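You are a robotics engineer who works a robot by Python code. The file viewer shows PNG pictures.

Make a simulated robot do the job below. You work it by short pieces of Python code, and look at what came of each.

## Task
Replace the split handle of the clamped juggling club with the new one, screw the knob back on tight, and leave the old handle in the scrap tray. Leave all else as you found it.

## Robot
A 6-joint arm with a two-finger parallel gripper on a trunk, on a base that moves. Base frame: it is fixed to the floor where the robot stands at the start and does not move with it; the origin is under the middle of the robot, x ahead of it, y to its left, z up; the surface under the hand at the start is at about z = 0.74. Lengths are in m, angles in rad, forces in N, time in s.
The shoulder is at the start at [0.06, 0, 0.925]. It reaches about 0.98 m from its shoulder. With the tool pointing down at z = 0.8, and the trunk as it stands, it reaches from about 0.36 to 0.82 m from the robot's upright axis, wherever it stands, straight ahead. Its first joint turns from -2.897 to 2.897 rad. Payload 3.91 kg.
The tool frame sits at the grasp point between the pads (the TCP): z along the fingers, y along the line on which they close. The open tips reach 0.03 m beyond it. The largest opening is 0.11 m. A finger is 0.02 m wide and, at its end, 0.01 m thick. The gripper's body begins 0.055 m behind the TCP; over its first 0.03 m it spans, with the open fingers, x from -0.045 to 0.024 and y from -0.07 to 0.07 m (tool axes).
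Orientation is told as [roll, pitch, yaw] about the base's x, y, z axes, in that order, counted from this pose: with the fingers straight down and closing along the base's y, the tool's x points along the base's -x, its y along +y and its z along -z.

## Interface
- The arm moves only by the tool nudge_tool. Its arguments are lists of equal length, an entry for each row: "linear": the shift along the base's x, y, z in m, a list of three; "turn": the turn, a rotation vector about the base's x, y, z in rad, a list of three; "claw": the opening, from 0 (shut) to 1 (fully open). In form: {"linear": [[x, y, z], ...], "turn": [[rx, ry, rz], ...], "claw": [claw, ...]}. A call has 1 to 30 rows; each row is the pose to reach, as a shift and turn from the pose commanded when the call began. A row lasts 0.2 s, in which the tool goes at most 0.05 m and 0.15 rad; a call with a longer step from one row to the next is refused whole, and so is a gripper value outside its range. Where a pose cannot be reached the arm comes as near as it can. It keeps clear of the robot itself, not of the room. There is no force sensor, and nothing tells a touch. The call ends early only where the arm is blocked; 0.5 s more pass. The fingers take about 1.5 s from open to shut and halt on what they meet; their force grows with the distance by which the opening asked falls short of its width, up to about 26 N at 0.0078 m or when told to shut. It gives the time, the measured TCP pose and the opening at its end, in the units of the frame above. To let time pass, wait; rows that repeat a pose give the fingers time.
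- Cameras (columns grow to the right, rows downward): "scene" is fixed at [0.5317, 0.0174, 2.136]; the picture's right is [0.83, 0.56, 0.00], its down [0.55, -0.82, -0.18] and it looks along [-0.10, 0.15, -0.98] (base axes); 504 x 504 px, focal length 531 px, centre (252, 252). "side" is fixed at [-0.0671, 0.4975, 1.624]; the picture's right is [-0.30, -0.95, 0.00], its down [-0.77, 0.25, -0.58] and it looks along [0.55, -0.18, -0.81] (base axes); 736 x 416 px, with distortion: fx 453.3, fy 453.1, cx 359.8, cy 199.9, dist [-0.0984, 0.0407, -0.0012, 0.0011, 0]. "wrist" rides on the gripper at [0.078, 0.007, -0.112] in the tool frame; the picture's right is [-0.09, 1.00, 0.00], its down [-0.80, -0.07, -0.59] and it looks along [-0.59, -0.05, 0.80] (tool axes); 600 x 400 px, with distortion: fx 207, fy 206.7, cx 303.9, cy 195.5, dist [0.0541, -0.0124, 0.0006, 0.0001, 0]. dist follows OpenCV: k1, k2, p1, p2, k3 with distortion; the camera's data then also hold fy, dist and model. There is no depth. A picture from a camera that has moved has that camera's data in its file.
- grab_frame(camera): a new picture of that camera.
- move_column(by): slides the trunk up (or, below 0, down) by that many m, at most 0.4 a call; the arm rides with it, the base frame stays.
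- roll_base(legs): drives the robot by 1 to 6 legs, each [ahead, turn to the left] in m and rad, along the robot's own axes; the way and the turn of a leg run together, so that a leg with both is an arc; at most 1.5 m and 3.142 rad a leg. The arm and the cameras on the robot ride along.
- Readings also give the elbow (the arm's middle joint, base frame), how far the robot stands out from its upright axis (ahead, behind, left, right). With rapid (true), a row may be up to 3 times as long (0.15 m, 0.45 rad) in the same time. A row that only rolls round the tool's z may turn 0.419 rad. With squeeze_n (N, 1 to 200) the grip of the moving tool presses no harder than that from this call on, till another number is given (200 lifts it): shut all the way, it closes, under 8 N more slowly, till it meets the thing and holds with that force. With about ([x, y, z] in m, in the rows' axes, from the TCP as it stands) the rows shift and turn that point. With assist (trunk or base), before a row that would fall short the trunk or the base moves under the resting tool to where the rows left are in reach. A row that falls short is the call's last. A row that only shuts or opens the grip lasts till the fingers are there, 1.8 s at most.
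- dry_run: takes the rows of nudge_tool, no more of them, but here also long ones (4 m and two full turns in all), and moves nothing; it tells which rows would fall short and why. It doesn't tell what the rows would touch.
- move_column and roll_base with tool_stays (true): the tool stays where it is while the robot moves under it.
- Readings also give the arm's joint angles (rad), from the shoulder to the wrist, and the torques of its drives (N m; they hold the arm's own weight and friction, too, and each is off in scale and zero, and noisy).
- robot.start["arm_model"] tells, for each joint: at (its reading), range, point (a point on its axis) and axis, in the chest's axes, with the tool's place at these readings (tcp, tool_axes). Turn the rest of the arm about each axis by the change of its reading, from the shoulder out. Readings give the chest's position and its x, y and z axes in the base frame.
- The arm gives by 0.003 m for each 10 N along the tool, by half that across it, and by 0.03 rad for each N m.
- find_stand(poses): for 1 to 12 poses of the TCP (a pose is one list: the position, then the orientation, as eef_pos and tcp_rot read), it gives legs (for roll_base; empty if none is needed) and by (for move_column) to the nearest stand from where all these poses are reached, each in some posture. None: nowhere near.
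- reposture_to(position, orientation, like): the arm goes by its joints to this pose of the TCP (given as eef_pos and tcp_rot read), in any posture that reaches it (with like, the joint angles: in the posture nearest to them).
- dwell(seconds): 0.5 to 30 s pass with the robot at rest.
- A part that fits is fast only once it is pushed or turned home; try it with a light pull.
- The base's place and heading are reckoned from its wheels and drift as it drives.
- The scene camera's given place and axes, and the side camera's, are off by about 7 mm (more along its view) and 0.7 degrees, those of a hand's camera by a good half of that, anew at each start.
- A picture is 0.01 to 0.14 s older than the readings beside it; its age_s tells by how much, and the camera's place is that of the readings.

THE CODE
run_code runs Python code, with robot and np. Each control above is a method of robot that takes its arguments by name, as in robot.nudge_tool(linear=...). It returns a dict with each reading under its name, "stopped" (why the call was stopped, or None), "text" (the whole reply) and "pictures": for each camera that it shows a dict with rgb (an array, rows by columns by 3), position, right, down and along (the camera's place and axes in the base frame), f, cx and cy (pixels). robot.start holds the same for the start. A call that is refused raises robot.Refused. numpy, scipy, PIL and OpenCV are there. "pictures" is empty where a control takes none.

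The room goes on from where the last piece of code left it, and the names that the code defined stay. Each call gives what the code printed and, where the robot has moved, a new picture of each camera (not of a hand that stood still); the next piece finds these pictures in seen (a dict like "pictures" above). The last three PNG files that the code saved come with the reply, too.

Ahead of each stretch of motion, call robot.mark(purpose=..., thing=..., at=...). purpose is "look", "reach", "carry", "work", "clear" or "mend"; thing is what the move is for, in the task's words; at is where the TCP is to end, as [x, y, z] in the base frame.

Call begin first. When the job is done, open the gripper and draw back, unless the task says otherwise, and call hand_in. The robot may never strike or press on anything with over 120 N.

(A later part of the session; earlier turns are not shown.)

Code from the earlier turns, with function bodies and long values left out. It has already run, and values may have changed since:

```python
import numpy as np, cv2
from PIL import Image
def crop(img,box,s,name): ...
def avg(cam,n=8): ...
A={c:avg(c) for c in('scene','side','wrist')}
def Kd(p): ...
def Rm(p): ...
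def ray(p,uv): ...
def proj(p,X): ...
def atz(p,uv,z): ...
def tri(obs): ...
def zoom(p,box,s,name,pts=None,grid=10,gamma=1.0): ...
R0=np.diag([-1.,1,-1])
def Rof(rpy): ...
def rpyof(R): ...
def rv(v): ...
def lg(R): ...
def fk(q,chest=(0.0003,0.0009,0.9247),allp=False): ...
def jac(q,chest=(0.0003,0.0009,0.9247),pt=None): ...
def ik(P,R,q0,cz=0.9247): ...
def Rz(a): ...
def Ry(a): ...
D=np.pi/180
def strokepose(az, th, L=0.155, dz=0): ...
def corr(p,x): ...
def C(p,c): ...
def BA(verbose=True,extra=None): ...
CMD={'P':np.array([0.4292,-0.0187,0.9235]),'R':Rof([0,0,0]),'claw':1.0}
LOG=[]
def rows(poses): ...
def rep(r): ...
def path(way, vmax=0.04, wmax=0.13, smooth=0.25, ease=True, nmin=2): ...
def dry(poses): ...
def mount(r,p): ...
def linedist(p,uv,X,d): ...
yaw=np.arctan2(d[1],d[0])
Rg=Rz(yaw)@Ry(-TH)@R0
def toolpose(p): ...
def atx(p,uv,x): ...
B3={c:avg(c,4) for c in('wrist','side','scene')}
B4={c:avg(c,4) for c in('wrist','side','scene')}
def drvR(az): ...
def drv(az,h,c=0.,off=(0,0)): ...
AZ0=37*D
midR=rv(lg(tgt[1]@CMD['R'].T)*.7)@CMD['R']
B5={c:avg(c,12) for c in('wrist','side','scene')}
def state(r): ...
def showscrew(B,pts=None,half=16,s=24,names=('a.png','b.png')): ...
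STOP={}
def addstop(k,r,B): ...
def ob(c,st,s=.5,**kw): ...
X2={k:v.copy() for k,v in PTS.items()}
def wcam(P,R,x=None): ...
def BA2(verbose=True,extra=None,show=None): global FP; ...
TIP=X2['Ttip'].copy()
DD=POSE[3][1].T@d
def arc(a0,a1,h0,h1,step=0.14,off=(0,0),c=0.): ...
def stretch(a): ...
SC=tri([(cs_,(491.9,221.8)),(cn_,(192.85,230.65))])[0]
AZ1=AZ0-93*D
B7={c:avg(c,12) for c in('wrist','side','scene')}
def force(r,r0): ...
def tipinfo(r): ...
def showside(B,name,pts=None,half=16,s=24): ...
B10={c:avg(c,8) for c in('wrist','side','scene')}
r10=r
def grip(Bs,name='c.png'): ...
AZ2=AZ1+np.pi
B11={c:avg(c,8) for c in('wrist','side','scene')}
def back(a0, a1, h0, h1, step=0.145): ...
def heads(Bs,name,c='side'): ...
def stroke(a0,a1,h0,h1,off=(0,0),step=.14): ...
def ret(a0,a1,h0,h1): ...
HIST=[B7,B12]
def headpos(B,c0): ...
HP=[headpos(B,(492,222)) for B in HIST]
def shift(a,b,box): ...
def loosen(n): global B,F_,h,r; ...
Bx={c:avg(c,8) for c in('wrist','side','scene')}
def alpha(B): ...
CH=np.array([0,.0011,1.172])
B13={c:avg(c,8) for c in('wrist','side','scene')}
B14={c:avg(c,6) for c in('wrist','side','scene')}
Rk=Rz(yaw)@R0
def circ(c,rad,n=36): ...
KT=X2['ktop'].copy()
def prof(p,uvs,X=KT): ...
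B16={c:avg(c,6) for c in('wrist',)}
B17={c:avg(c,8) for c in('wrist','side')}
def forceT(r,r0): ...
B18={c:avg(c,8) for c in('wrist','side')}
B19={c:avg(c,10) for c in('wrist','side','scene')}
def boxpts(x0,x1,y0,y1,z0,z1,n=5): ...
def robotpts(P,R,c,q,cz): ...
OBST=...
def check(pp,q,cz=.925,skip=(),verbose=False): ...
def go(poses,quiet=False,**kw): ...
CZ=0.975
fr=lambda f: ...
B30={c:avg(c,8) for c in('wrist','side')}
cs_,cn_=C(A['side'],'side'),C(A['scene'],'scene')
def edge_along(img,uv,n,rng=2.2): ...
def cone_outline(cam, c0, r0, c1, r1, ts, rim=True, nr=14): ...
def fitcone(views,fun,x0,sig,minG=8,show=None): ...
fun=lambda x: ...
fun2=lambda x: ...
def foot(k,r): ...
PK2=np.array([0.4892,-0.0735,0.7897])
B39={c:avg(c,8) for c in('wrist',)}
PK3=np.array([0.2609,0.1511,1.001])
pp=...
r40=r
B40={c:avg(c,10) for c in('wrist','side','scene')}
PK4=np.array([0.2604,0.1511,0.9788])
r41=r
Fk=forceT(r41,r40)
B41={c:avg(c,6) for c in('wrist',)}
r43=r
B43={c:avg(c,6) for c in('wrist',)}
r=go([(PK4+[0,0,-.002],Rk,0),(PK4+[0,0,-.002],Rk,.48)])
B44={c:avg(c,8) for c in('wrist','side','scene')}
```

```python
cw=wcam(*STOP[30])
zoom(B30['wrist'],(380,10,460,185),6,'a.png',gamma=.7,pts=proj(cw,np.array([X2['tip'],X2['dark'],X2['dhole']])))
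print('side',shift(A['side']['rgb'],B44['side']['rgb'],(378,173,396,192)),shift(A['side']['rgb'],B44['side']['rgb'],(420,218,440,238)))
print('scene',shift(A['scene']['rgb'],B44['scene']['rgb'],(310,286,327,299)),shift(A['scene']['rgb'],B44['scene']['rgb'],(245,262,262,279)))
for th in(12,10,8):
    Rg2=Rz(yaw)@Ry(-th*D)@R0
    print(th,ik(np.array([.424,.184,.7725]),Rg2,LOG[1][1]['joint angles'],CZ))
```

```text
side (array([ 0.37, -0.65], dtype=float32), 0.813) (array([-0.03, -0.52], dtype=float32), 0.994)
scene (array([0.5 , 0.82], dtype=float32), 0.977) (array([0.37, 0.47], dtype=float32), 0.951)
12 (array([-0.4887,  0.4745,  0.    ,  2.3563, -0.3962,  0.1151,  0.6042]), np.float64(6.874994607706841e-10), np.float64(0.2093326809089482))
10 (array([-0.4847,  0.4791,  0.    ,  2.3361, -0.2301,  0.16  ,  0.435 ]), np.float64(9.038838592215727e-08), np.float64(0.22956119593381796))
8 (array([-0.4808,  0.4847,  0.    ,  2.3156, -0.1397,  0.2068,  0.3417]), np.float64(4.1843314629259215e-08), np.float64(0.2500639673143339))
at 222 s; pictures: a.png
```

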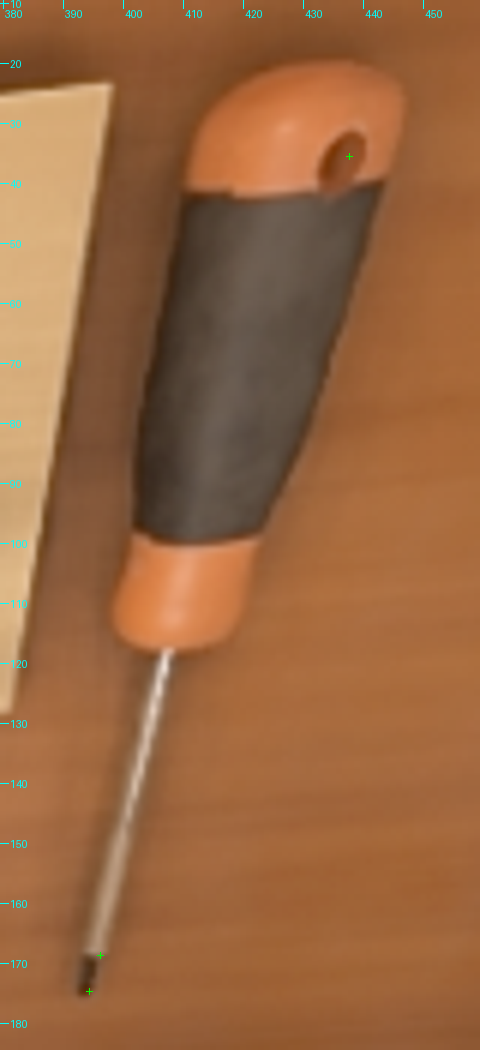

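```python
tipW=atz(cw,(393.3,175.3),X2['tip'][2]);holeW=atz(cw,(436.2,36.2),X2['dhole'][2]);print(tipW-X2['tip'],holeW-X2['dhole'])
print(atz(cn_,np.array((322.6,294.1))+(.5,.8),X2['tip'][2])-X2['tip'],atz(cn_,np.array((253.5,268.5))+(.37,.47),X2['dhole'][2])-X2['dhole'])
dl=np.array([.0012,-.0008,0])
Pg3=np.array([0.4240,0.1838,0.7724])+dl+[.0005,.0009,0]
OBST['club']=(KT[:2],.74,.982,.02)
robot.mark(purpose='reach',thing='screwdriver',at=list(map(float,Pg3)))
pp=path([(PK4+[0,0,.055],Rk,.48),(np.array([.32,.162,1.04]),Rk,.45),(np.array([.40,.177,1.01]),Rk,.42),(Pg3+[.015,0,.14],Rz(yaw)@Ry(-8*D)@R0,.39),(Pg3+[0,0,.04],Rg,.39),(Pg3+[0,0,.02],Rg,.39)])
check(pp,r['joint angles'],CZ,verbose=True);d_=robot.dry_run(**rows(pp+[(Pg3,Rg,.39)]));print(d_['text'])
```

```text
[ 0.0013 -0.0016  0.    ] [ 0.0008 -0.0014  0.    ]
[ 0.0028 -0.0004  0.    ] [ 0.0011 -0.0004  0.    ]
0 [0.2604 0.1511 0.9903] [-0.64 -0.29  0.    2.45  0.    0.98  0.37] 0.12
1 [0.2664 0.1522 1.0137] [-0.63 -0.31  0.    2.39  0.    1.06  0.36] 0.17
2 [0.2869 0.156  1.0331] [-0.6  -0.28  0.    2.31  0.    1.11  0.33] 0.25
3 [0.3208 0.1622 1.0344] [-0.55 -0.19  0.    2.24  0.    1.1   0.28] 0.33
4 [0.357  0.1689 1.0261] [-0.52 -0.1   0.    2.17  0.    1.07  0.24] 0.39
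5 [0.3878 0.1747 1.0077] [-0.49 -0.01  0.    2.13 -0.    1.    0.22] 0.43
6 [0.4107 0.1788 0.9808] [-0.47  0.06  0.    2.14 -0.01  0.9   0.21] 0.43
7 [0.4262 0.1815 0.9464] [-0.47  0.13  0.    2.17 -0.03  0.76  0.21] 0.4
8 [0.4344 0.1832 0.91  ] [-0.47  0.19  0.    2.21 -0.04  0.61  0.23] 0.35
9 [0.4347 0.1839 0.8727] [-0.47  0.25  0.    2.27 -0.07  0.46  0.26] 0.3
10 [0.4295 0.1839 0.8345] [-0.48  0.32  0.    2.32 -0.13  0.32  0.32] 0.25
11 [0.4259 0.1839 0.8059] [-0.49  0.39  0.    2.35 -0.21  0.21  0.42] 0.22
12 [0.4257 0.1839 0.7924] [-0.49  0.42  0.    2.35 -0.26  0.17  0.47] 0.21
rows 13 joint margin 0.12 {'new': (0.083, 12), 'club': (0.006, 0), 'peg1': (0.03, 10), 'knob': (0.182, 12), 'table': (0.021, 12)}
every row is in reach
at 222 s; pictures: scene, wrist, side
```

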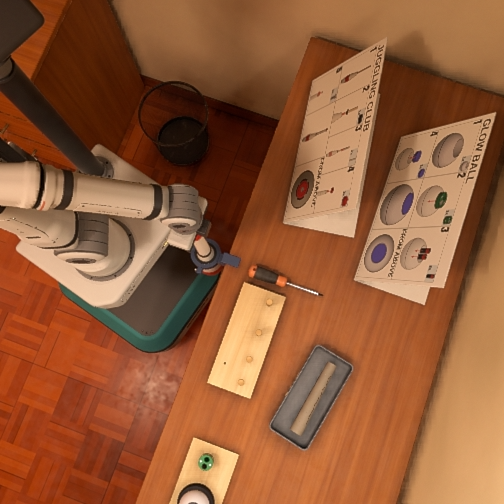

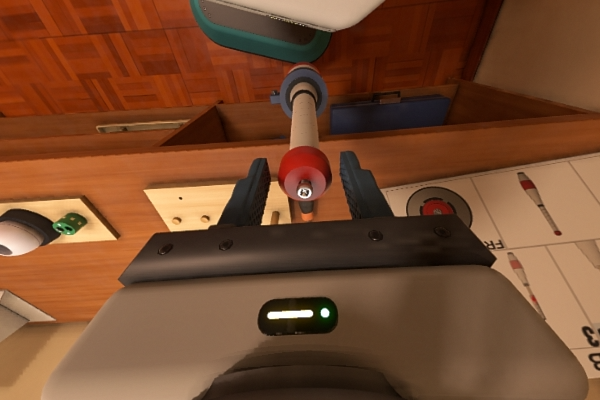

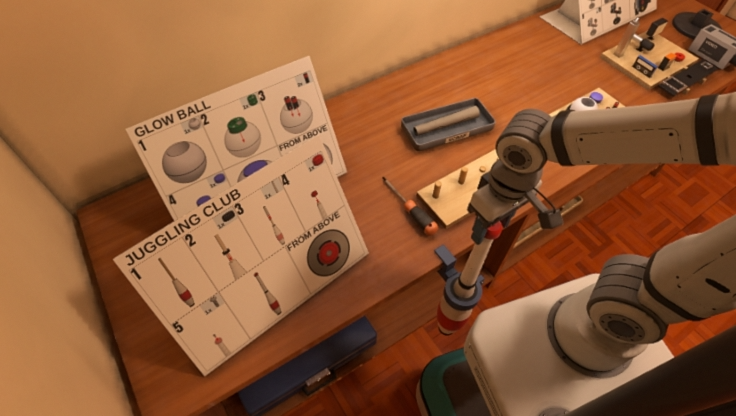

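```python
r=go(pp+[(Pg3+[0,0,.009],Rg,.39),(Pg3+[0,0,.002],Rg,.39),(Pg3,Rg,.39)]);r45=r
B45={c:avg(c,10) for c in('wrist','side','scene')};addstop(45,r,B45);print(STOP[45][0],lg(STOP[45][1]@Rg.T))
grip((B3,B14,B45))
print(shift(B3['wrist']['rgb'],B45['wrist']['rgb'],(288,148,320,174)),shift(B3['wrist']['rgb'],B45['wrist']['rgb'],(296,206,320,221)))
zoom(np.hstack([B['side']['rgb'][210:242,474:506] for B in(A,B13,B45)]),(0,0,96,32),14,'a.png',gamma=.7,grid=0)
print(headpos(B13,(492.5,220.6)),headpos(B45,(492.5,220.6)))
```

```text
t 225.3 pos [0.426, 0.1839, 0.7729] err mm [0.3 0.  0.5] rot err [-0.0012  0.0043  0.001 ] w 0.0428 
  q [-0.487, 0.473, 0.0, 2.347, -0.349, 0.124, 0.553] tau [0.44, -17.81, 0.31, -4.24, -0.1, -0.23, -0.11] chest [-0.0006, -0.0003, 0.9749]
[0.426  0.184  0.7731] [0.0002 0.0024 0.0024]
(array([ 0.99, -2.17], dtype=float32), 0.992) (array([-0.5 , -1.28], dtype=float32), 0.992)
[492.496  220.5576] [492.8398 219.8449]
at 225 s; pictures: scene, wrist, side, c.png, a.png
```

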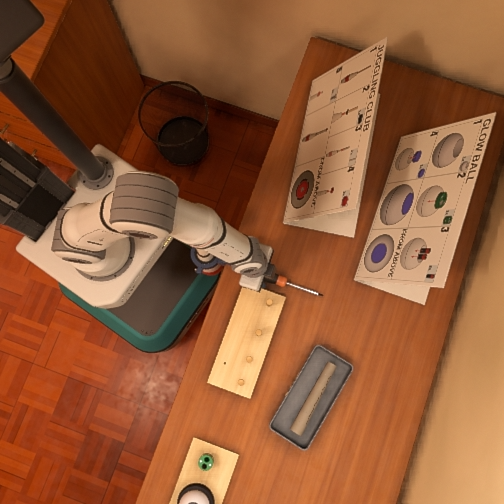

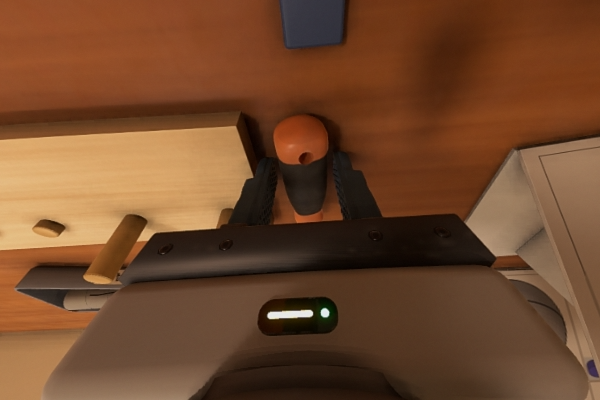

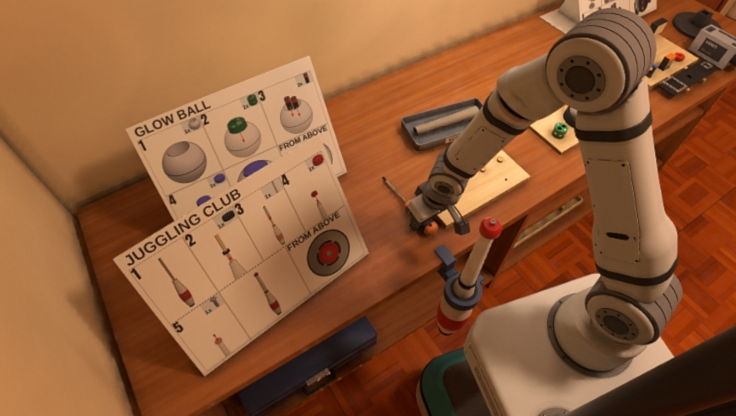

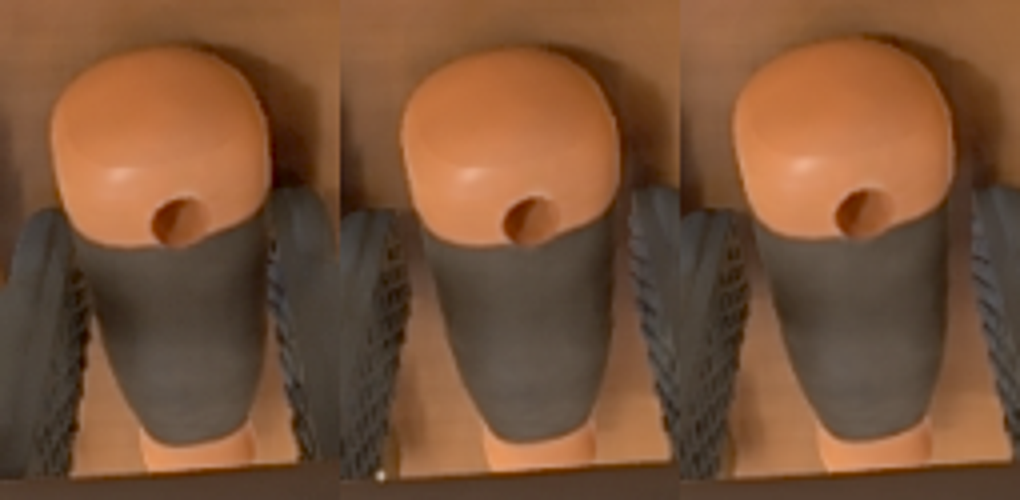

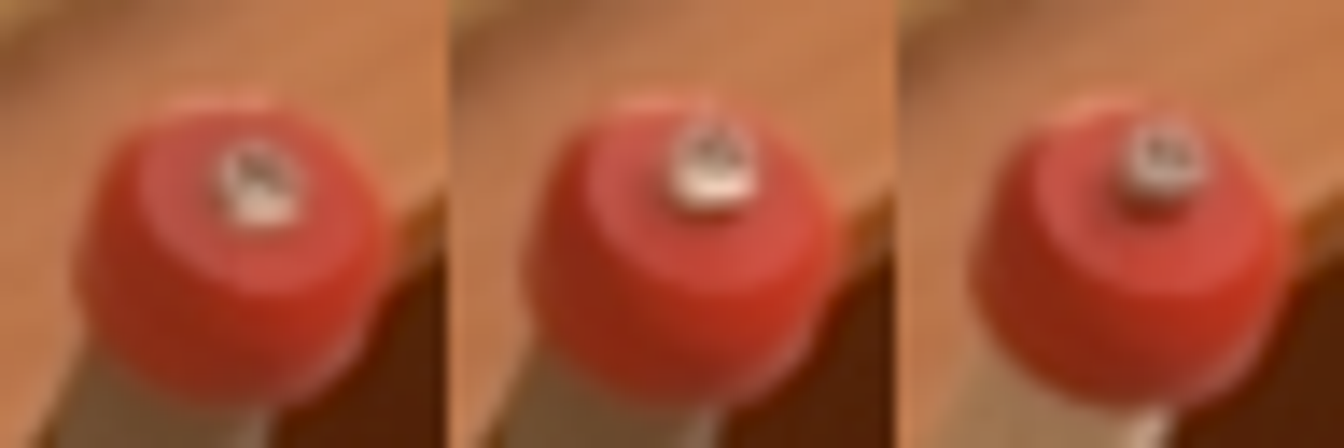

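```python
Pg4=Pg3+[-.0003,0,-.0012]
r=go([(Pg4,Rg,.36),(Pg4,Rg,0.)]);r46=r
B46={c:avg(c,10) for c in('wrist','side','scene')};addstop(46,r,B46);print(STOP[46][0],lg(STOP[46][1]@Rg.T))
robot.mark(purpose='carry',thing='screwdriver to the knob screw',at=[0.275,0.16,1.155])
r=go(path([(Pg4+[0,0,.015],Rg,0),(Pg4+[0.02,0.004,.15],Rg,0)],vmax=.035));r47=r
B47={c:avg(c,10) for c in('wrist','side','scene')};addstop(47,r,B47)
r=robot.move_column(by=0.20);CMD['P']=CMD['P']+[0,0,.2];rep(r);r48=r
B48={c:avg(c,10) for c in('wrist','side','scene')};addstop(48,r,B48)
grip((B4,B46,B48))
print(shift(B4['wrist']['rgb'],B47['wrist']['rgb'],(288,148,320,174)),shift(B4['wrist']['rgb'],B47['wrist']['rgb'],(296,206,320,221)))
rowsim=[]
for k,Bq in((46,B46),(47,B47),(48,B48)):
    P_,R_=STOP[k];ims=[]
    for c in('side','scene'):
        u=proj(C(Bq[c],c),np.array([P_+R_@X2['Ttip'],P_+R_@X2['Tdark']]));print(k,c,u.round(1).tolist());zoom(Bq[c],(int(u[0,0])-12,int(u[0,1])-9,int(u[0,0])+12,int(u[0,1])+9),24,'a.png',gamma=.7,pts=u,grid=2);ims.append(np.array(Image.open('a.png')))
    rowsim.append(np.hstack(ims))
Image.fromarray(np.vstack(rowsim)).save('a.png')
```

```text
t 226.0 pos [0.4256, 0.1823, 0.7704] err mm [ 0.2 -1.6 -0.8] rot err [-0.0012  0.0043  0.001 ] w 0.0329 
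  q [-0.485, 0.476, 0.0, 2.347, -0.356, 0.122, 0.559] tau [-0.41, -16.56, 0.29, -4.05, 0.01, -0.08, -0.13] chest [-0.0006, -0.0004, 0.975]
[0.4259 0.1829 0.7717] [-0.0007  0.0024  0.0024]
t 227.9 pos [0.4465, 0.1873, 0.9214] err mm [ 1.1 -0.6  0.2] rot err [-0.0005  0.0055  0.0012] w 0.0329 
  q [-0.469, 0.166, 0.0, 2.208, -0.072, 0.567, 0.25] tau [0.09, -14.15, 0.24, -7.54, -0.12, -0.37, -0.08] chest [-0.0004, -0.0002, 0.9749]
t 230.9 pos [0.4451, 0.1858, 1.1206] err mm [-0.3 -2.1 -0.6] rot err [-0.0009  0.0033 -0.    ] w 0.0329 
  q [-0.469, 0.168, 0.0, 2.211, -0.072, 0.562, 0.25] tau [0.35, -15.0, 0.29, -8.07, -0.05, -0.22, -0.15] chest [-0.0006, -0.0008, 1.175]
(array([-0.4 , -0.82], dtype=float32), 0.976) (array([-0.15, -0.33], dtype=float32), 0.988)
46 side [[381.9, 176.4], [384.8, 179.7]]
46 scene [[322.8, 294.9], [318.0, 293.1]]
47 side [[379.8, 129.1], [383.0, 132.4]]
47 scene [[338.4, 291.9], [333.1, 289.9]]
48 side [[383.7, 56.5], [387.5, 59.8]]
48 scene [[352.8, 281.5], [346.5, 279.1]]
at 231 s; pictures: scene, wrist, side, c.png, a.png
```

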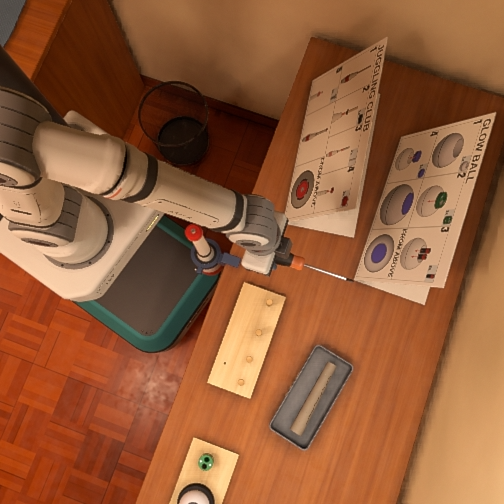

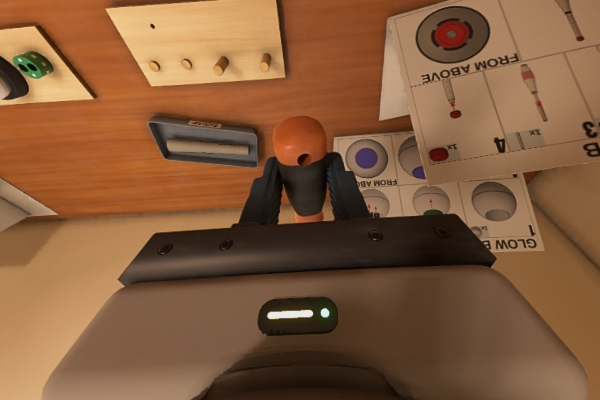

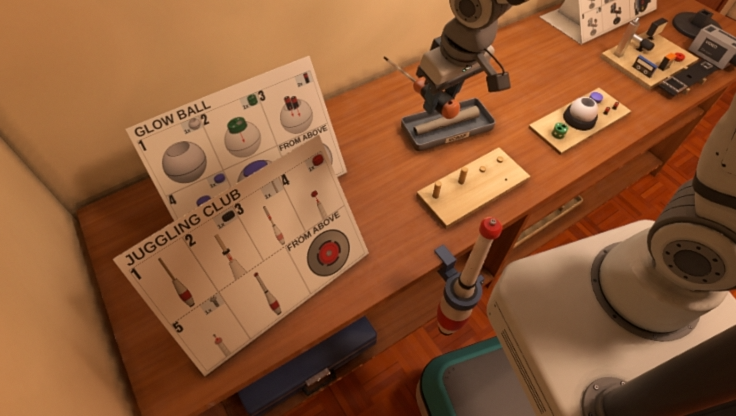

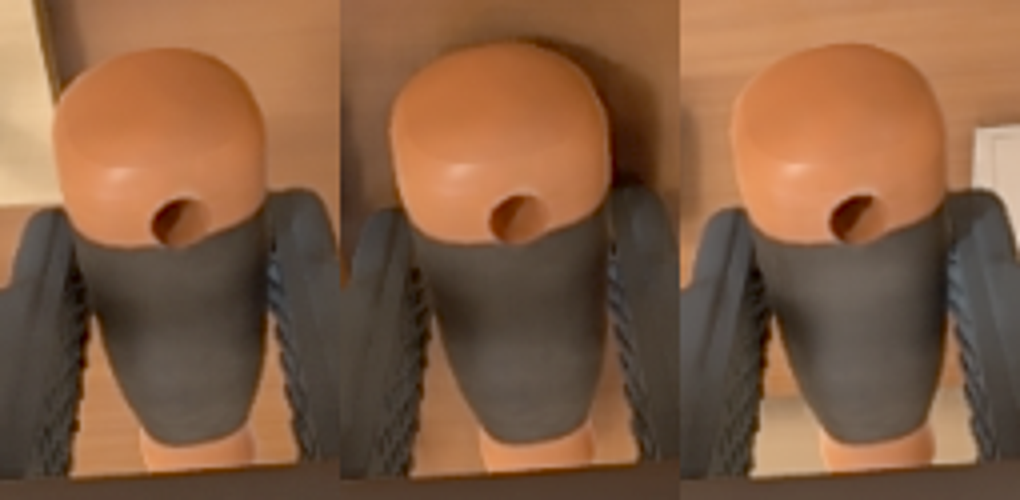

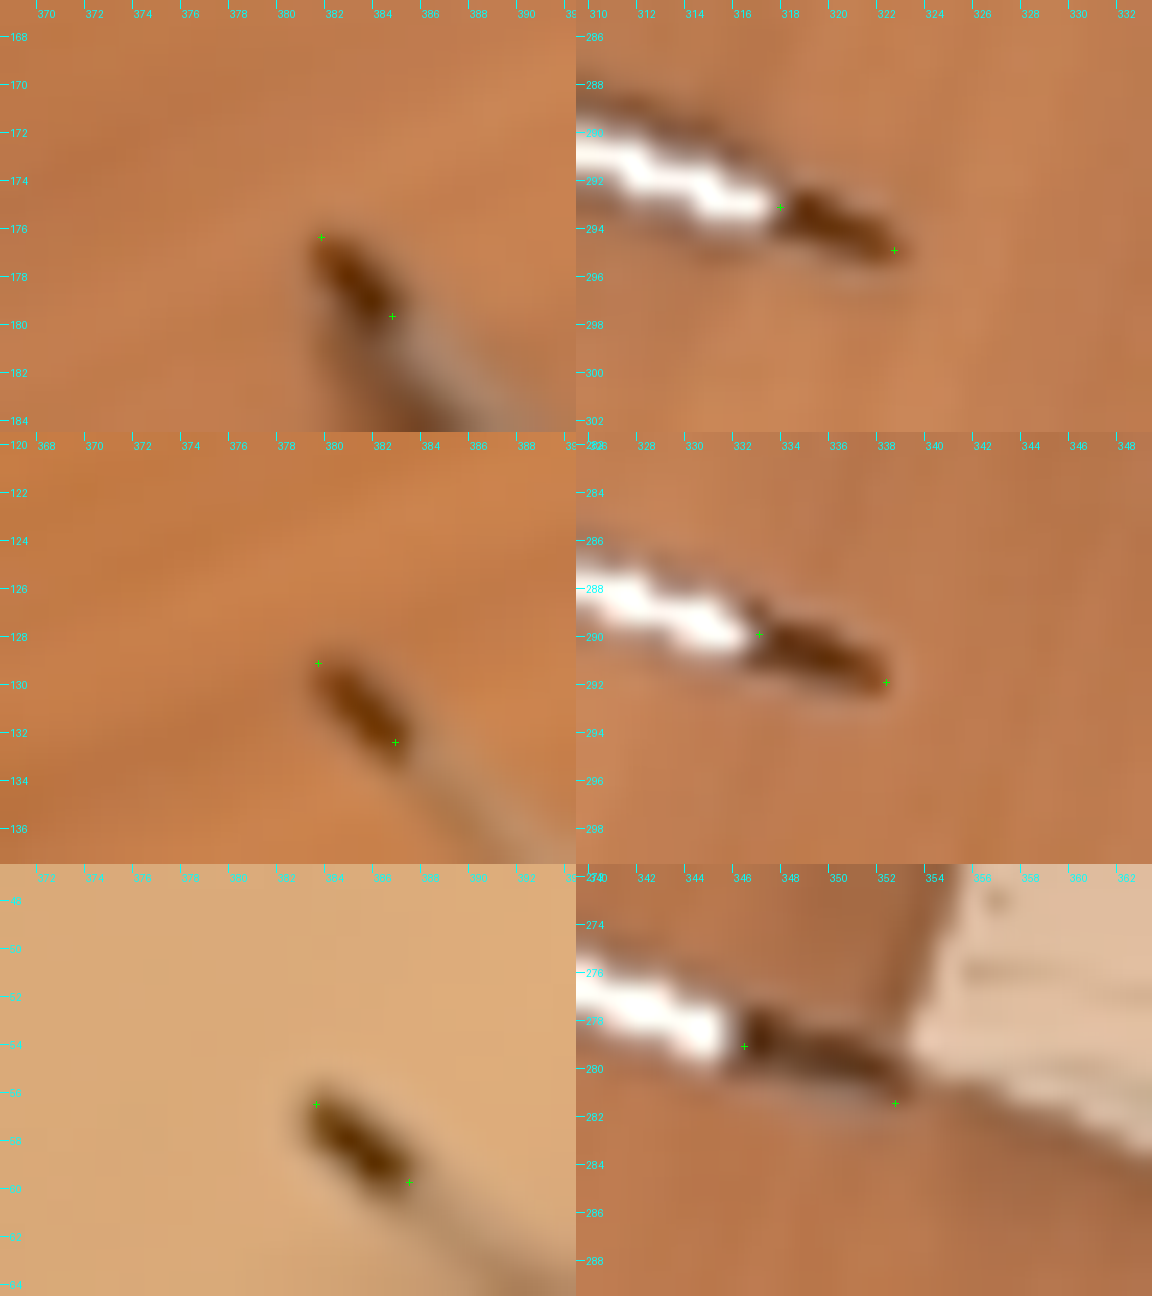

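```python
CMD['R']=rv([0,.0025,-.001])@CMD['R'];CMD['P']=CMD['P']+[.0003,0,-.0005]
heads((B5,B13,B47,B48),'a.png');heads((B5,B19,B39,B48),'b.png','scene')
up_=proj(cs_,np.array([SC+[0,0,z] for z in(0,.005,.006,.007)]));print(up_,proj(cn_,np.array([SC+[0,0,z] for z in(0,.005,.006,.007)])))
print(headpos(B5,(492,222)),headpos(B48,(492.5,220.6)))
pp=path([(np.array([0.35,0.175,1.185]),midR,0),drv(AZ0,.04),drv(AZ0,.014)])
d_=robot.dry_run(**rows(pp));print(d_['text'])
r=go(pp);r49=r
B49={c:avg(c,12) for c in('wrist','side','scene')};addstop(49,r,B49);tipinfo(r)
P_,R_=STOP[49];showside(B49,'c.png',[P_+R_@TIP,SC+[0,0,.006],P_+R_@X2['Tdark'],P_+R_@(TIP-DD*.04)])
```

```text
Traceback (most recent call last):
  File "code76", line 3, in <module>
    heads((B5,B13,B47,B48),'a.png');heads((B5,B19,B39,B48),'b.png','scene')
                                    ~~~~~^^^^^^^^^^^^^^^^^^^^^^^^^^^^^^^^^^
  File "code31", line 13, in heads
    t=np.hstack([cv2.resize((255*(B[c]['rgb'][box[0]:box[1],box[2]:box[3]]/255.)**.7).astype(np.uint8),None,fx=20,fy=20,interpolation=cv2.INTER_CUBIC) for B in Bs])
                                  ~^^^
KeyError: 'scene'
at 231 s; pictures: a.png
```

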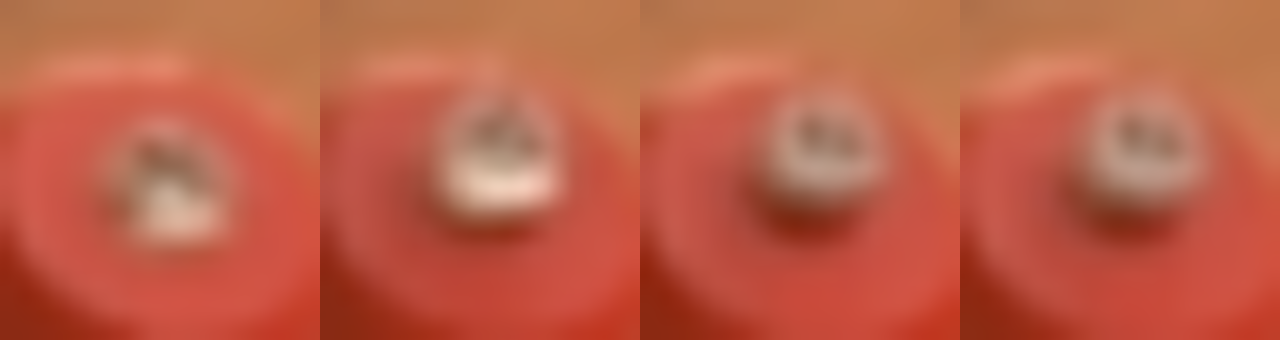

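```python
heads((B5,B48),'b.png','scene')
print(proj(cs_,np.array([SC+[0,0,z] for z in(0,.005,.006,.007)])),proj(cn_,np.array([SC+[0,0,z] for z in(0,.005,.006,.007)])))
print(headpos(B5,(492,222)),headpos(B48,(492.5,220.6)),HP[10])
pp=path([(np.array([0.35,0.175,1.185]),midR,0),drv(AZ0,.04),drv(AZ0,.014)])
d_=robot.dry_run(**rows(pp));print(d_['text'])
assert 'every row' in d_['text']
r=go(pp);r49=r
B49={c:avg(c,12) for c in('wrist','side','scene')};addstop(49,r,B49);tipinfo(r)
P_,R_=STOP[49];showside(B49,'c.png',[P_+R_@TIP,SC+[0,0,.006],P_+R_@X2['Tdark'],P_+R_@(TIP-DD*.04)])
heads((B5,B48,B49),'b.png','scene')
```

```text
[[491.8827 221.7715]
 [492.5592 220.1972]
 [492.6953 219.8804]
 [492.8317 219.5629]] [[192.9125 230.5991]
 [192.6386 230.1066]
 [192.5836 230.0076]
 [192.5285 229.9084]]
[492.068  222.6719] [492.7606 220.2522] [492.5672 220.4684]
every row is in reach
t 234.4 pos [0.2736, 0.1578, 1.1596] err mm [ 1.3 -0.5 -0.3] rot err [ 0.0027 -0.0003 -0.0019] w 0.0329 
  q [-0.639, 0.503, 0.0, 2.056, -0.005, 1.868, -0.009] tau [-0.1, -19.05, 0.23, -5.41, -0.09, 1.27, -0.18] chest [-0.0005, -0.0008, 1.1751]
  tip-SC fk [-0.1 -1.7 15.7] eef [ 1.4 -0.  13.7]
at 234 s; pictures: scene, wrist, side, c.png, b.png
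```

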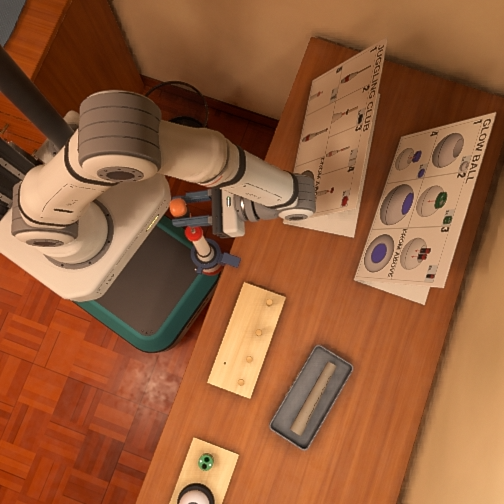

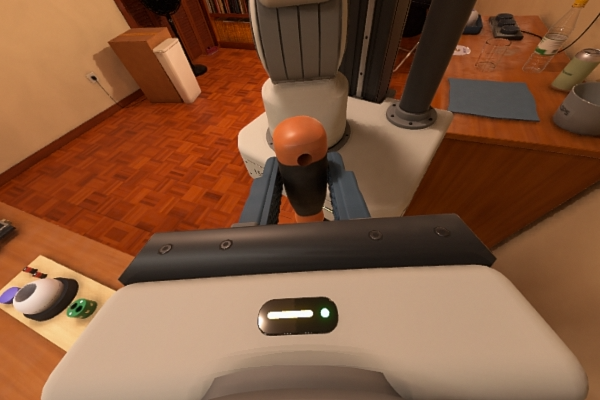

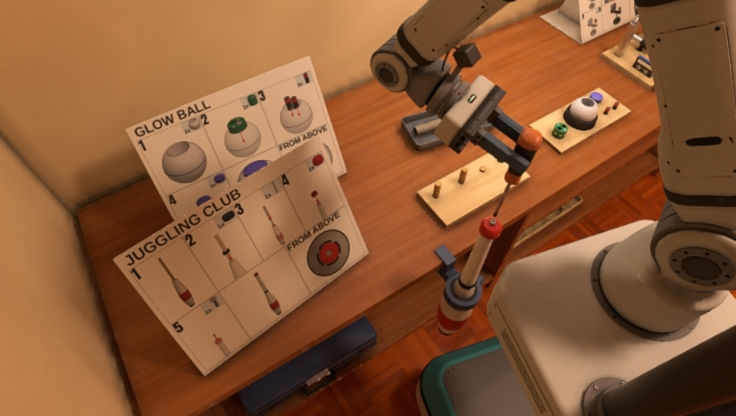

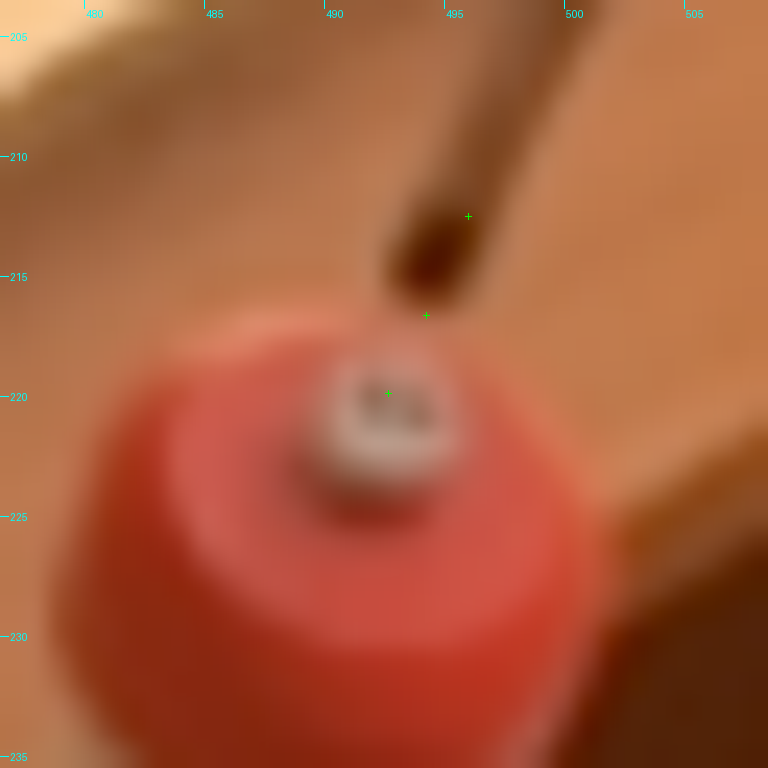

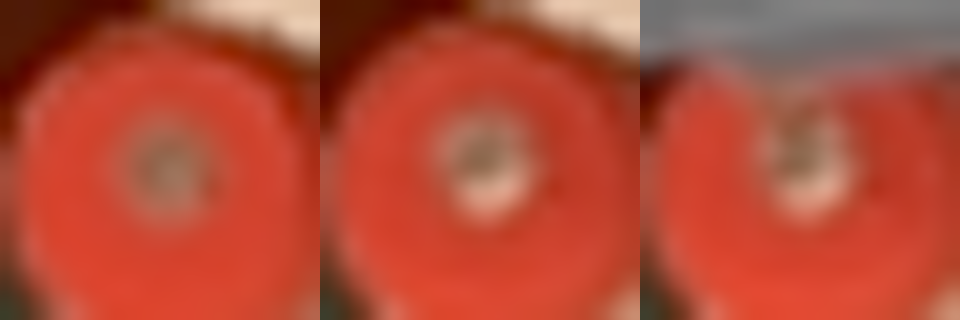

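```python
def shift2(a,b,box,init):
    A_=cv2.cvtColor(a[box[1]:box[3],box[0]:box[2]],cv2.COLOR_RGB2GRAY).astype(np.float32);B_=cv2.cvtColor(b,cv2.COLOR_RGB2GRAY).astype(np.float32)
    W_=np.array([[1,0,box[0]+init[0]],[0,1,box[1]+init[1]]],np.float32)
    cc,W_=cv2.findTransformECC(A_,B_,W_,cv2.MOTION_TRANSLATION,(cv2.TERM_CRITERIA_COUNT|cv2.TERM_CRITERIA_EPS,100,1e-6),None,1)
    return W_[:,2]-box[:2],round(cc,3)
P10,R10=fk(r10['joint angles'],CH);P49,R49=fk(r49['joint angles'],CH);print('fk move',(P49-P10)*1000,lg(R49@R10.T)*1000,(P49+R49@TIP-P10-R10@TIP)*1000)
Xf=P10+R10@[.01,0,-.02]
s1=shift2(B10['side']['rgb'],B49['side']['rgb'],(468,118,510,160),(3,-7));s2=shift2(B10['scene']['rgb'],B49['scene']['rgb'],(205,188,240,236),(-1,-2));print(s1,s2)
print('image move',(tri([(cs_,proj(cs_,Xf)[0]+s1[0]),(cn_,proj(cn_,Xf)[0]+s2[0])])[0]-Xf)*1000)
def shaftline(B,v0=196,v1=211):
    us=[];g=B['side']['rgb'].astype(float)[...,0]
    for v in range(v0,v1):
        c=491.9+(221.8-v)*.432;seg=g[v,int(c)-4:int(c)+6];uu=np.arange(int(c)-4,int(c)+6)
        bg=np.interp(uu,[uu[0],uu[-1]],[seg[:2].mean(),seg[-2:].mean()]);w=np.clip(bg-seg,0,None);us.append((w*uu).sum()/w.sum()-c)
    return np.array(us)
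for nm,Bq in(('10 seated',B10),('155',HIST[-1]),('now',B49)): print(nm,shaftline(Bq,201,211).round(2))
```

```text
fk move [ 0.0923 -0.4138 16.5084] [ 7.6997  0.7931 -3.1229] [-0.0647  0.9226 16.4608]
(array([ 2.7897, -9.6456]), 0.928) (array([-0.7744, -1.952 ]), 0.951)
image move [ 1.3574 -0.373  18.2936]
10 seated [0.3  0.31 0.49 0.5  0.71 0.81 0.88 0.91 0.85 0.8 ]
155 [1.37 1.28 1.3  1.45 1.43 1.26 1.31 1.29 1.35 1.27]
now [-0.19 -0.04  0.02 -0.08 -0.08 -0.23 -0.24 -0.34 -0.31 -0.38]
at 234 s; pictures: none, as the robot has not moved
```

```python
OFF=(-.0008,-.0005)
robot.mark(purpose='work',thing='knob screw (screw in tight)',at=list(map(float,drv(AZ0,-.004)[0])))
h=.0015
r=go([drv(AZ0,z,0,OFF) for z in(.009,.005,.003,h)]);r50=r;print(force(r,r49));tipinfo(r)
B50={c:avg(c,10) for c in('wrist','side','scene')}
print(shaftline(B50,201,211).round(2))
showside(B50,'c.png');heads((B48,B10,B50),'b.png','scene')
```

```text
t 235.5 pos [0.2723, 0.1565, 1.1486] err mm [ 0.8 -1.3  1.2] rot err [ 0.0032 -0.0024  0.002 ] w 0.0329 
  q [-0.639, 0.525, 0.0, 2.063, -0.005, 1.836, -0.007] tau [0.55, -18.87, 0.21, -4.98, -0.04, 1.23, -0.18] chest [-0.0004, -0.0007, 1.1751]
(array([0.5839, 0.3875, 0.9396]), array([ 0.65,  0.18,  0.43,  0.05, -0.04,  0.  ]))
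  tip-SC fk [-0.2 -2.1  3.4] eef [ 0.4 -1.3  2.7]
[0.31 0.47 0.63 0.64 0.73 0.74 0.82 0.84 0.85 0.74]
at 236 s; pictures: scene, wrist, side, c.png, b.png
```

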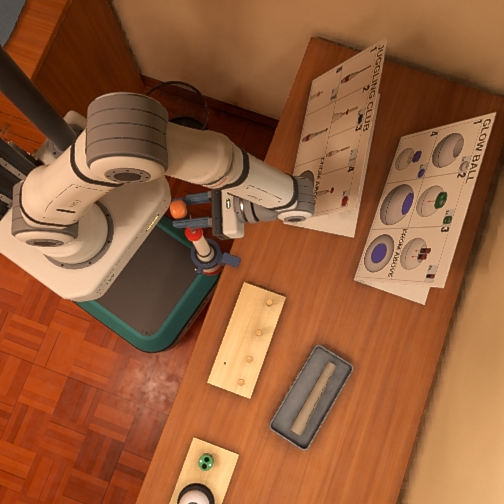

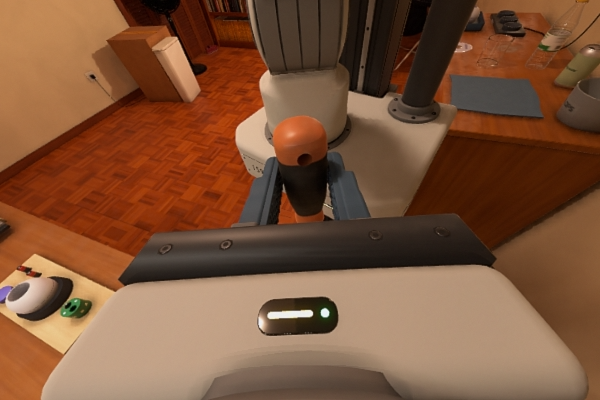

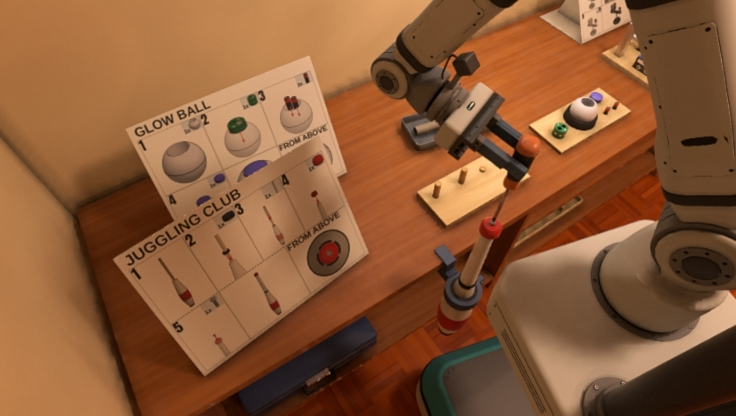

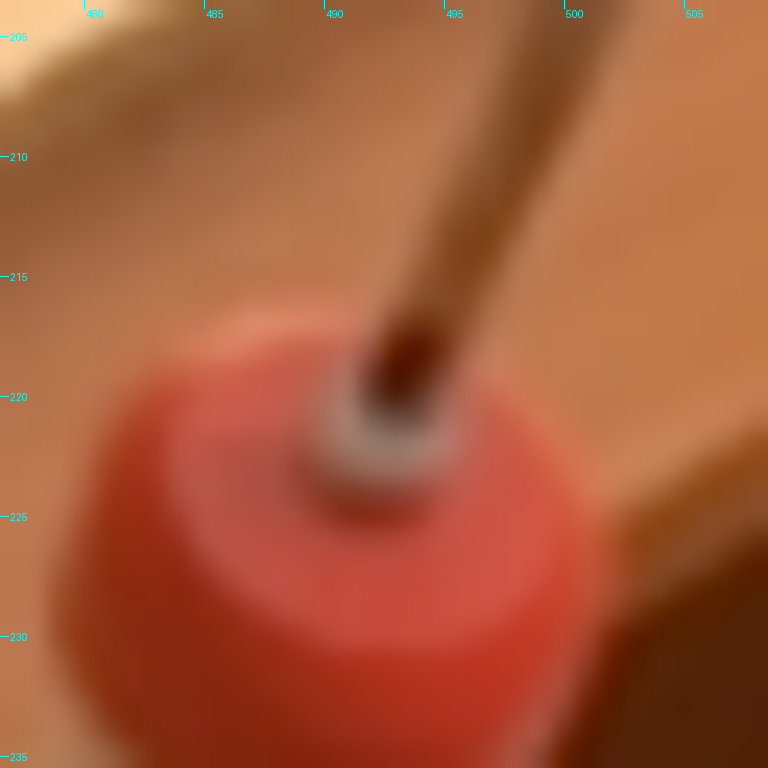

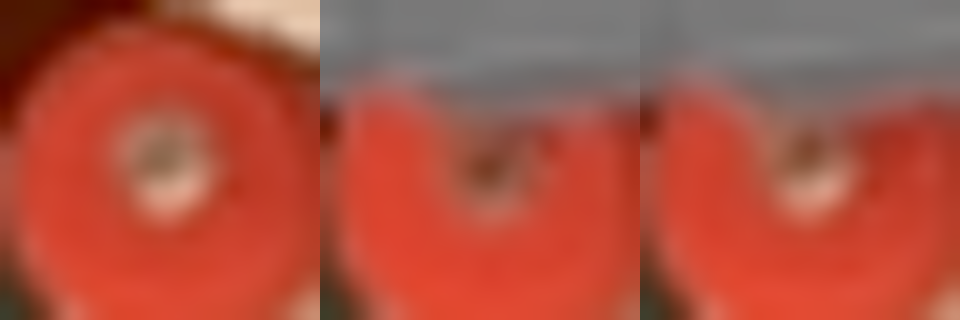

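```python
h=-.0008
r=go([drv(AZ0,h,0,OFF)]);r51=r;print(force(r,r49));tipinfo(r)
B51={c:avg(c,10) for c in('wrist','side','scene')}
heads((B49,B50,B51),'a.png')
```

```text
t 236.1 pos [0.2707, 0.1569, 1.1466] err mm [-0.8 -0.9  1.5] rot err [0.0015 0.0026 0.0002] w 0.0329 
  q [-0.639, 0.531, 0.0, 2.065, -0.005, 1.833, -0.009] tau [-0.09, -19.15, 0.31, -4.74, -0.1, 0.73, -0.03] chest [-0.0005, -0.0008, 1.1751]
(array([0.3877, 0.6551, 3.2666]), array([ 0.01, -0.1 ,  0.67, -0.01, -0.54,  0.15]))
  tip-SC fk [-1.8 -2.9  1.2] eef [-2.  -1.2  0.8]
at 236 s; pictures: scene, wrist, side, a.png
```

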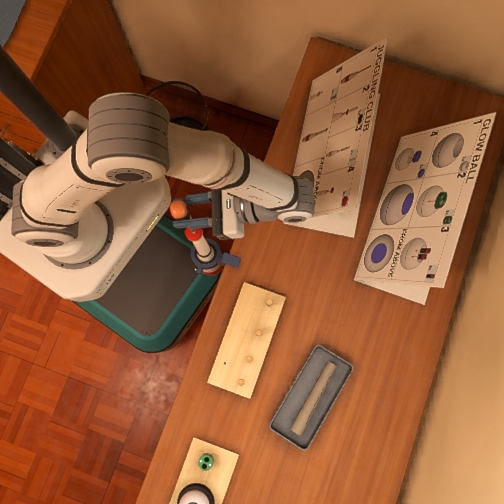

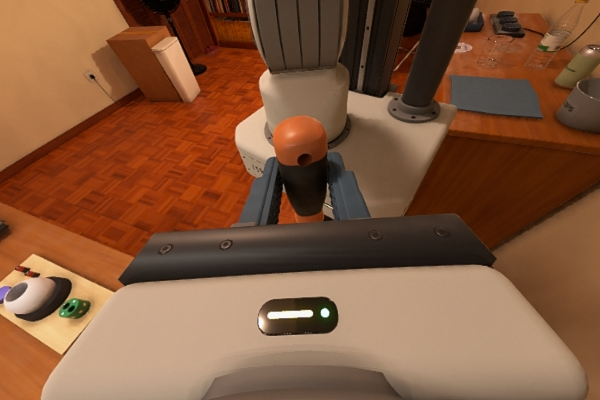

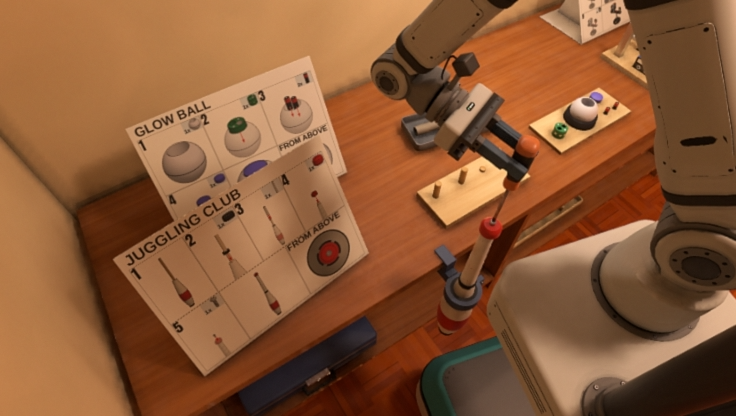

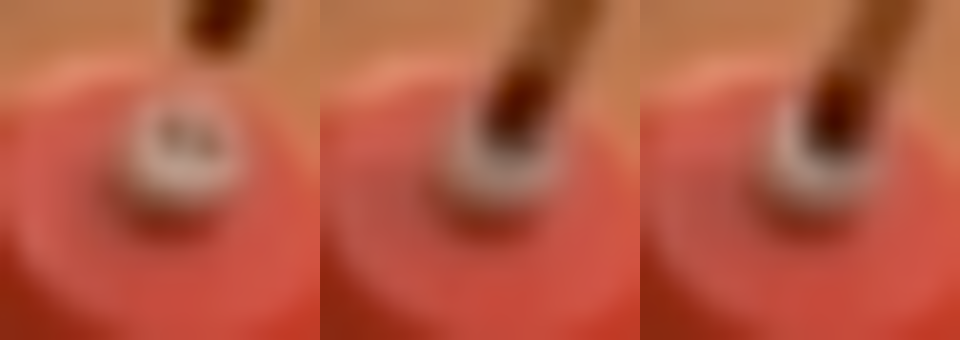

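```python
OFF=(-.0004,-.0002)
def endinfo(r):
    P1,R1=fk(r['joint angles'],CH+[0,0,.0018]);F=(1.12-r['joint torques'][5])/.22
    print('end h %.1f fk tip'%(h*1000),((P1+R1@TIP-SC)*1000).round(1),'F %.1f'%F,'tau',r['joint torques'],'rot err',(lg(R1@CMD['R'].T)*1000).round(1),'w',r['gripper_width'],'t',r['time']);return F
H2=[];HP2=[headpos(B49,(492.5,220.4))]
def liftlook(a):
    global r
    r=go([drv(a,h+z,0,OFF) for z in(.004,.009,.013)],quiet=True)
    B={c:avg(c,10) for c in('wrist','side')};H2.append(B);HP2.append(headpos(B,HP2[-1]))
    print(len(H2),HP2[-1].round(2),(HP2[-1]-HP2[-2]).round(2),shift(B7['wrist']['rgb'],B['wrist']['rgb'],(288,148,320,174)));return B
h=-.0021
r=go([drv(AZ0,-.0018,0,OFF)]+arc(AZ0,AZ1,-.0018,h,.13,OFF),quiet=True);F_=endinfo(r)
Bs={c:avg(c,6) for c in('side',)}
liftlook(AZ1)
heads((HIST[10],HIST[11],Bs,H2[-1]),'a.png');print(np.array(HP).round(2).tolist())
```

```text
end h -2.1 fk tip [-0.5  1.  -0. ] F 8.5 tau [1.15, -12.14, 0.14, -3.86, -0.22, -0.75, -0.14] rot err [10.2 -1.1  0. ] w 0.0325 t 239.8
1 [492.67 220.38] [-0.11  0.18] (array([-0.33, -0.6 ], dtype=float32), 0.983)
[[492.03, 222.53], [492.07, 222.44], [492.19, 221.7], [492.23, 221.63], [492.33, 221.43], [492.36, 221.32], [492.36, 221.22], [492.53, 220.95], [492.53, 220.73], [492.63, 220.65], [492.57, 220.47], [492.69, 220.7], [492.57, 220.62]]
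at 241 s; pictures: scene, wrist, side, a.png
```

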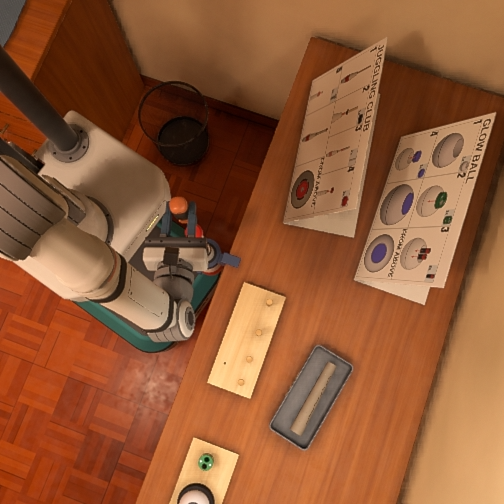

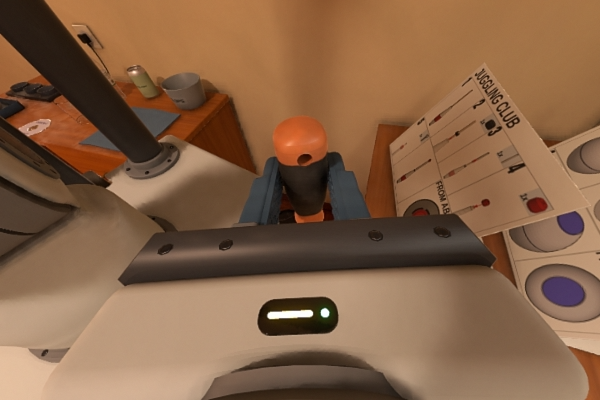

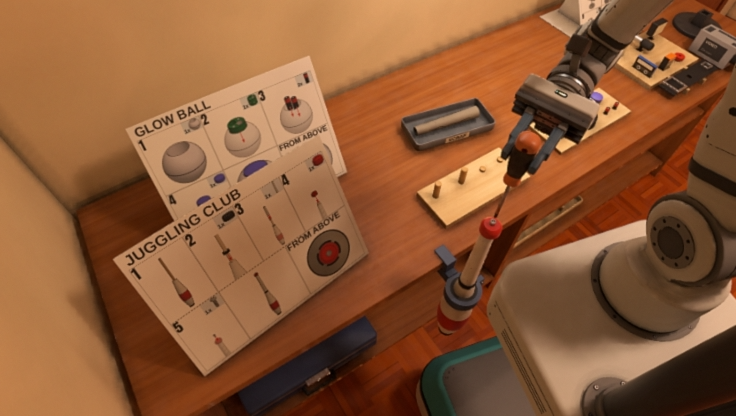

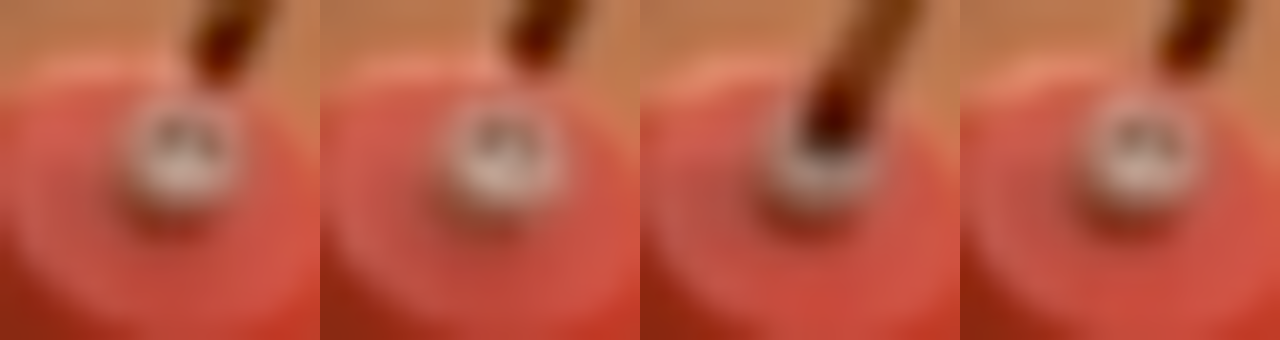

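```python
def swing_insert():
    global r
    pp=arc(AZ1,AZ2,h+.013,h+.011,.145,OFF)+[drv(AZ2,h+z,0,OFF) for z in(.007,.003,.0006)]
    r=go(pp,quiet=True);print(' in:',end=' ');return endinfo(r)
def turn(a1=None,dh=.00055,step=.14):
    global r,h
    a1=AZ1 if a1 is None else a1
    r=go(arc(AZ2,a1,h,h-dh,step,OFF),quiet=True);h-=dh;return endinfo(r)
h=-.0017
Fi=swing_insert();Bi={c:avg(c,6) for c in('scene',)}
if Fi<10:
    F_=turn();liftlook(AZ1)
heads((B11,Bx,Bi),'b.png','scene');heads(H2[-4:],'a.png')
```

```text
in: end h -1.7 fk tip [-1. -1.  0.] F -0.2 tau [0.5, -13.86, 0.17, -3.55, -0.09, 1.16, -0.34] rot err [ 0.6 -0.2 -3.2] w 0.0325 t 246.2
end h -2.2 fk tip [ 0.1  0.3 -0.5] F 4.4 tau [0.58, -12.37, 0.33, -3.67, -0.19, 0.15, -0.01] rot err [ 7.7 -1.4  5.3] w 0.0325 t 251.5
2 [492.66 220.68] [-0.01  0.29] (array([-0.25, -0.95], dtype=float32), 0.991)
at 252 s; pictures: scene, wrist, side, b.png, a.png
```

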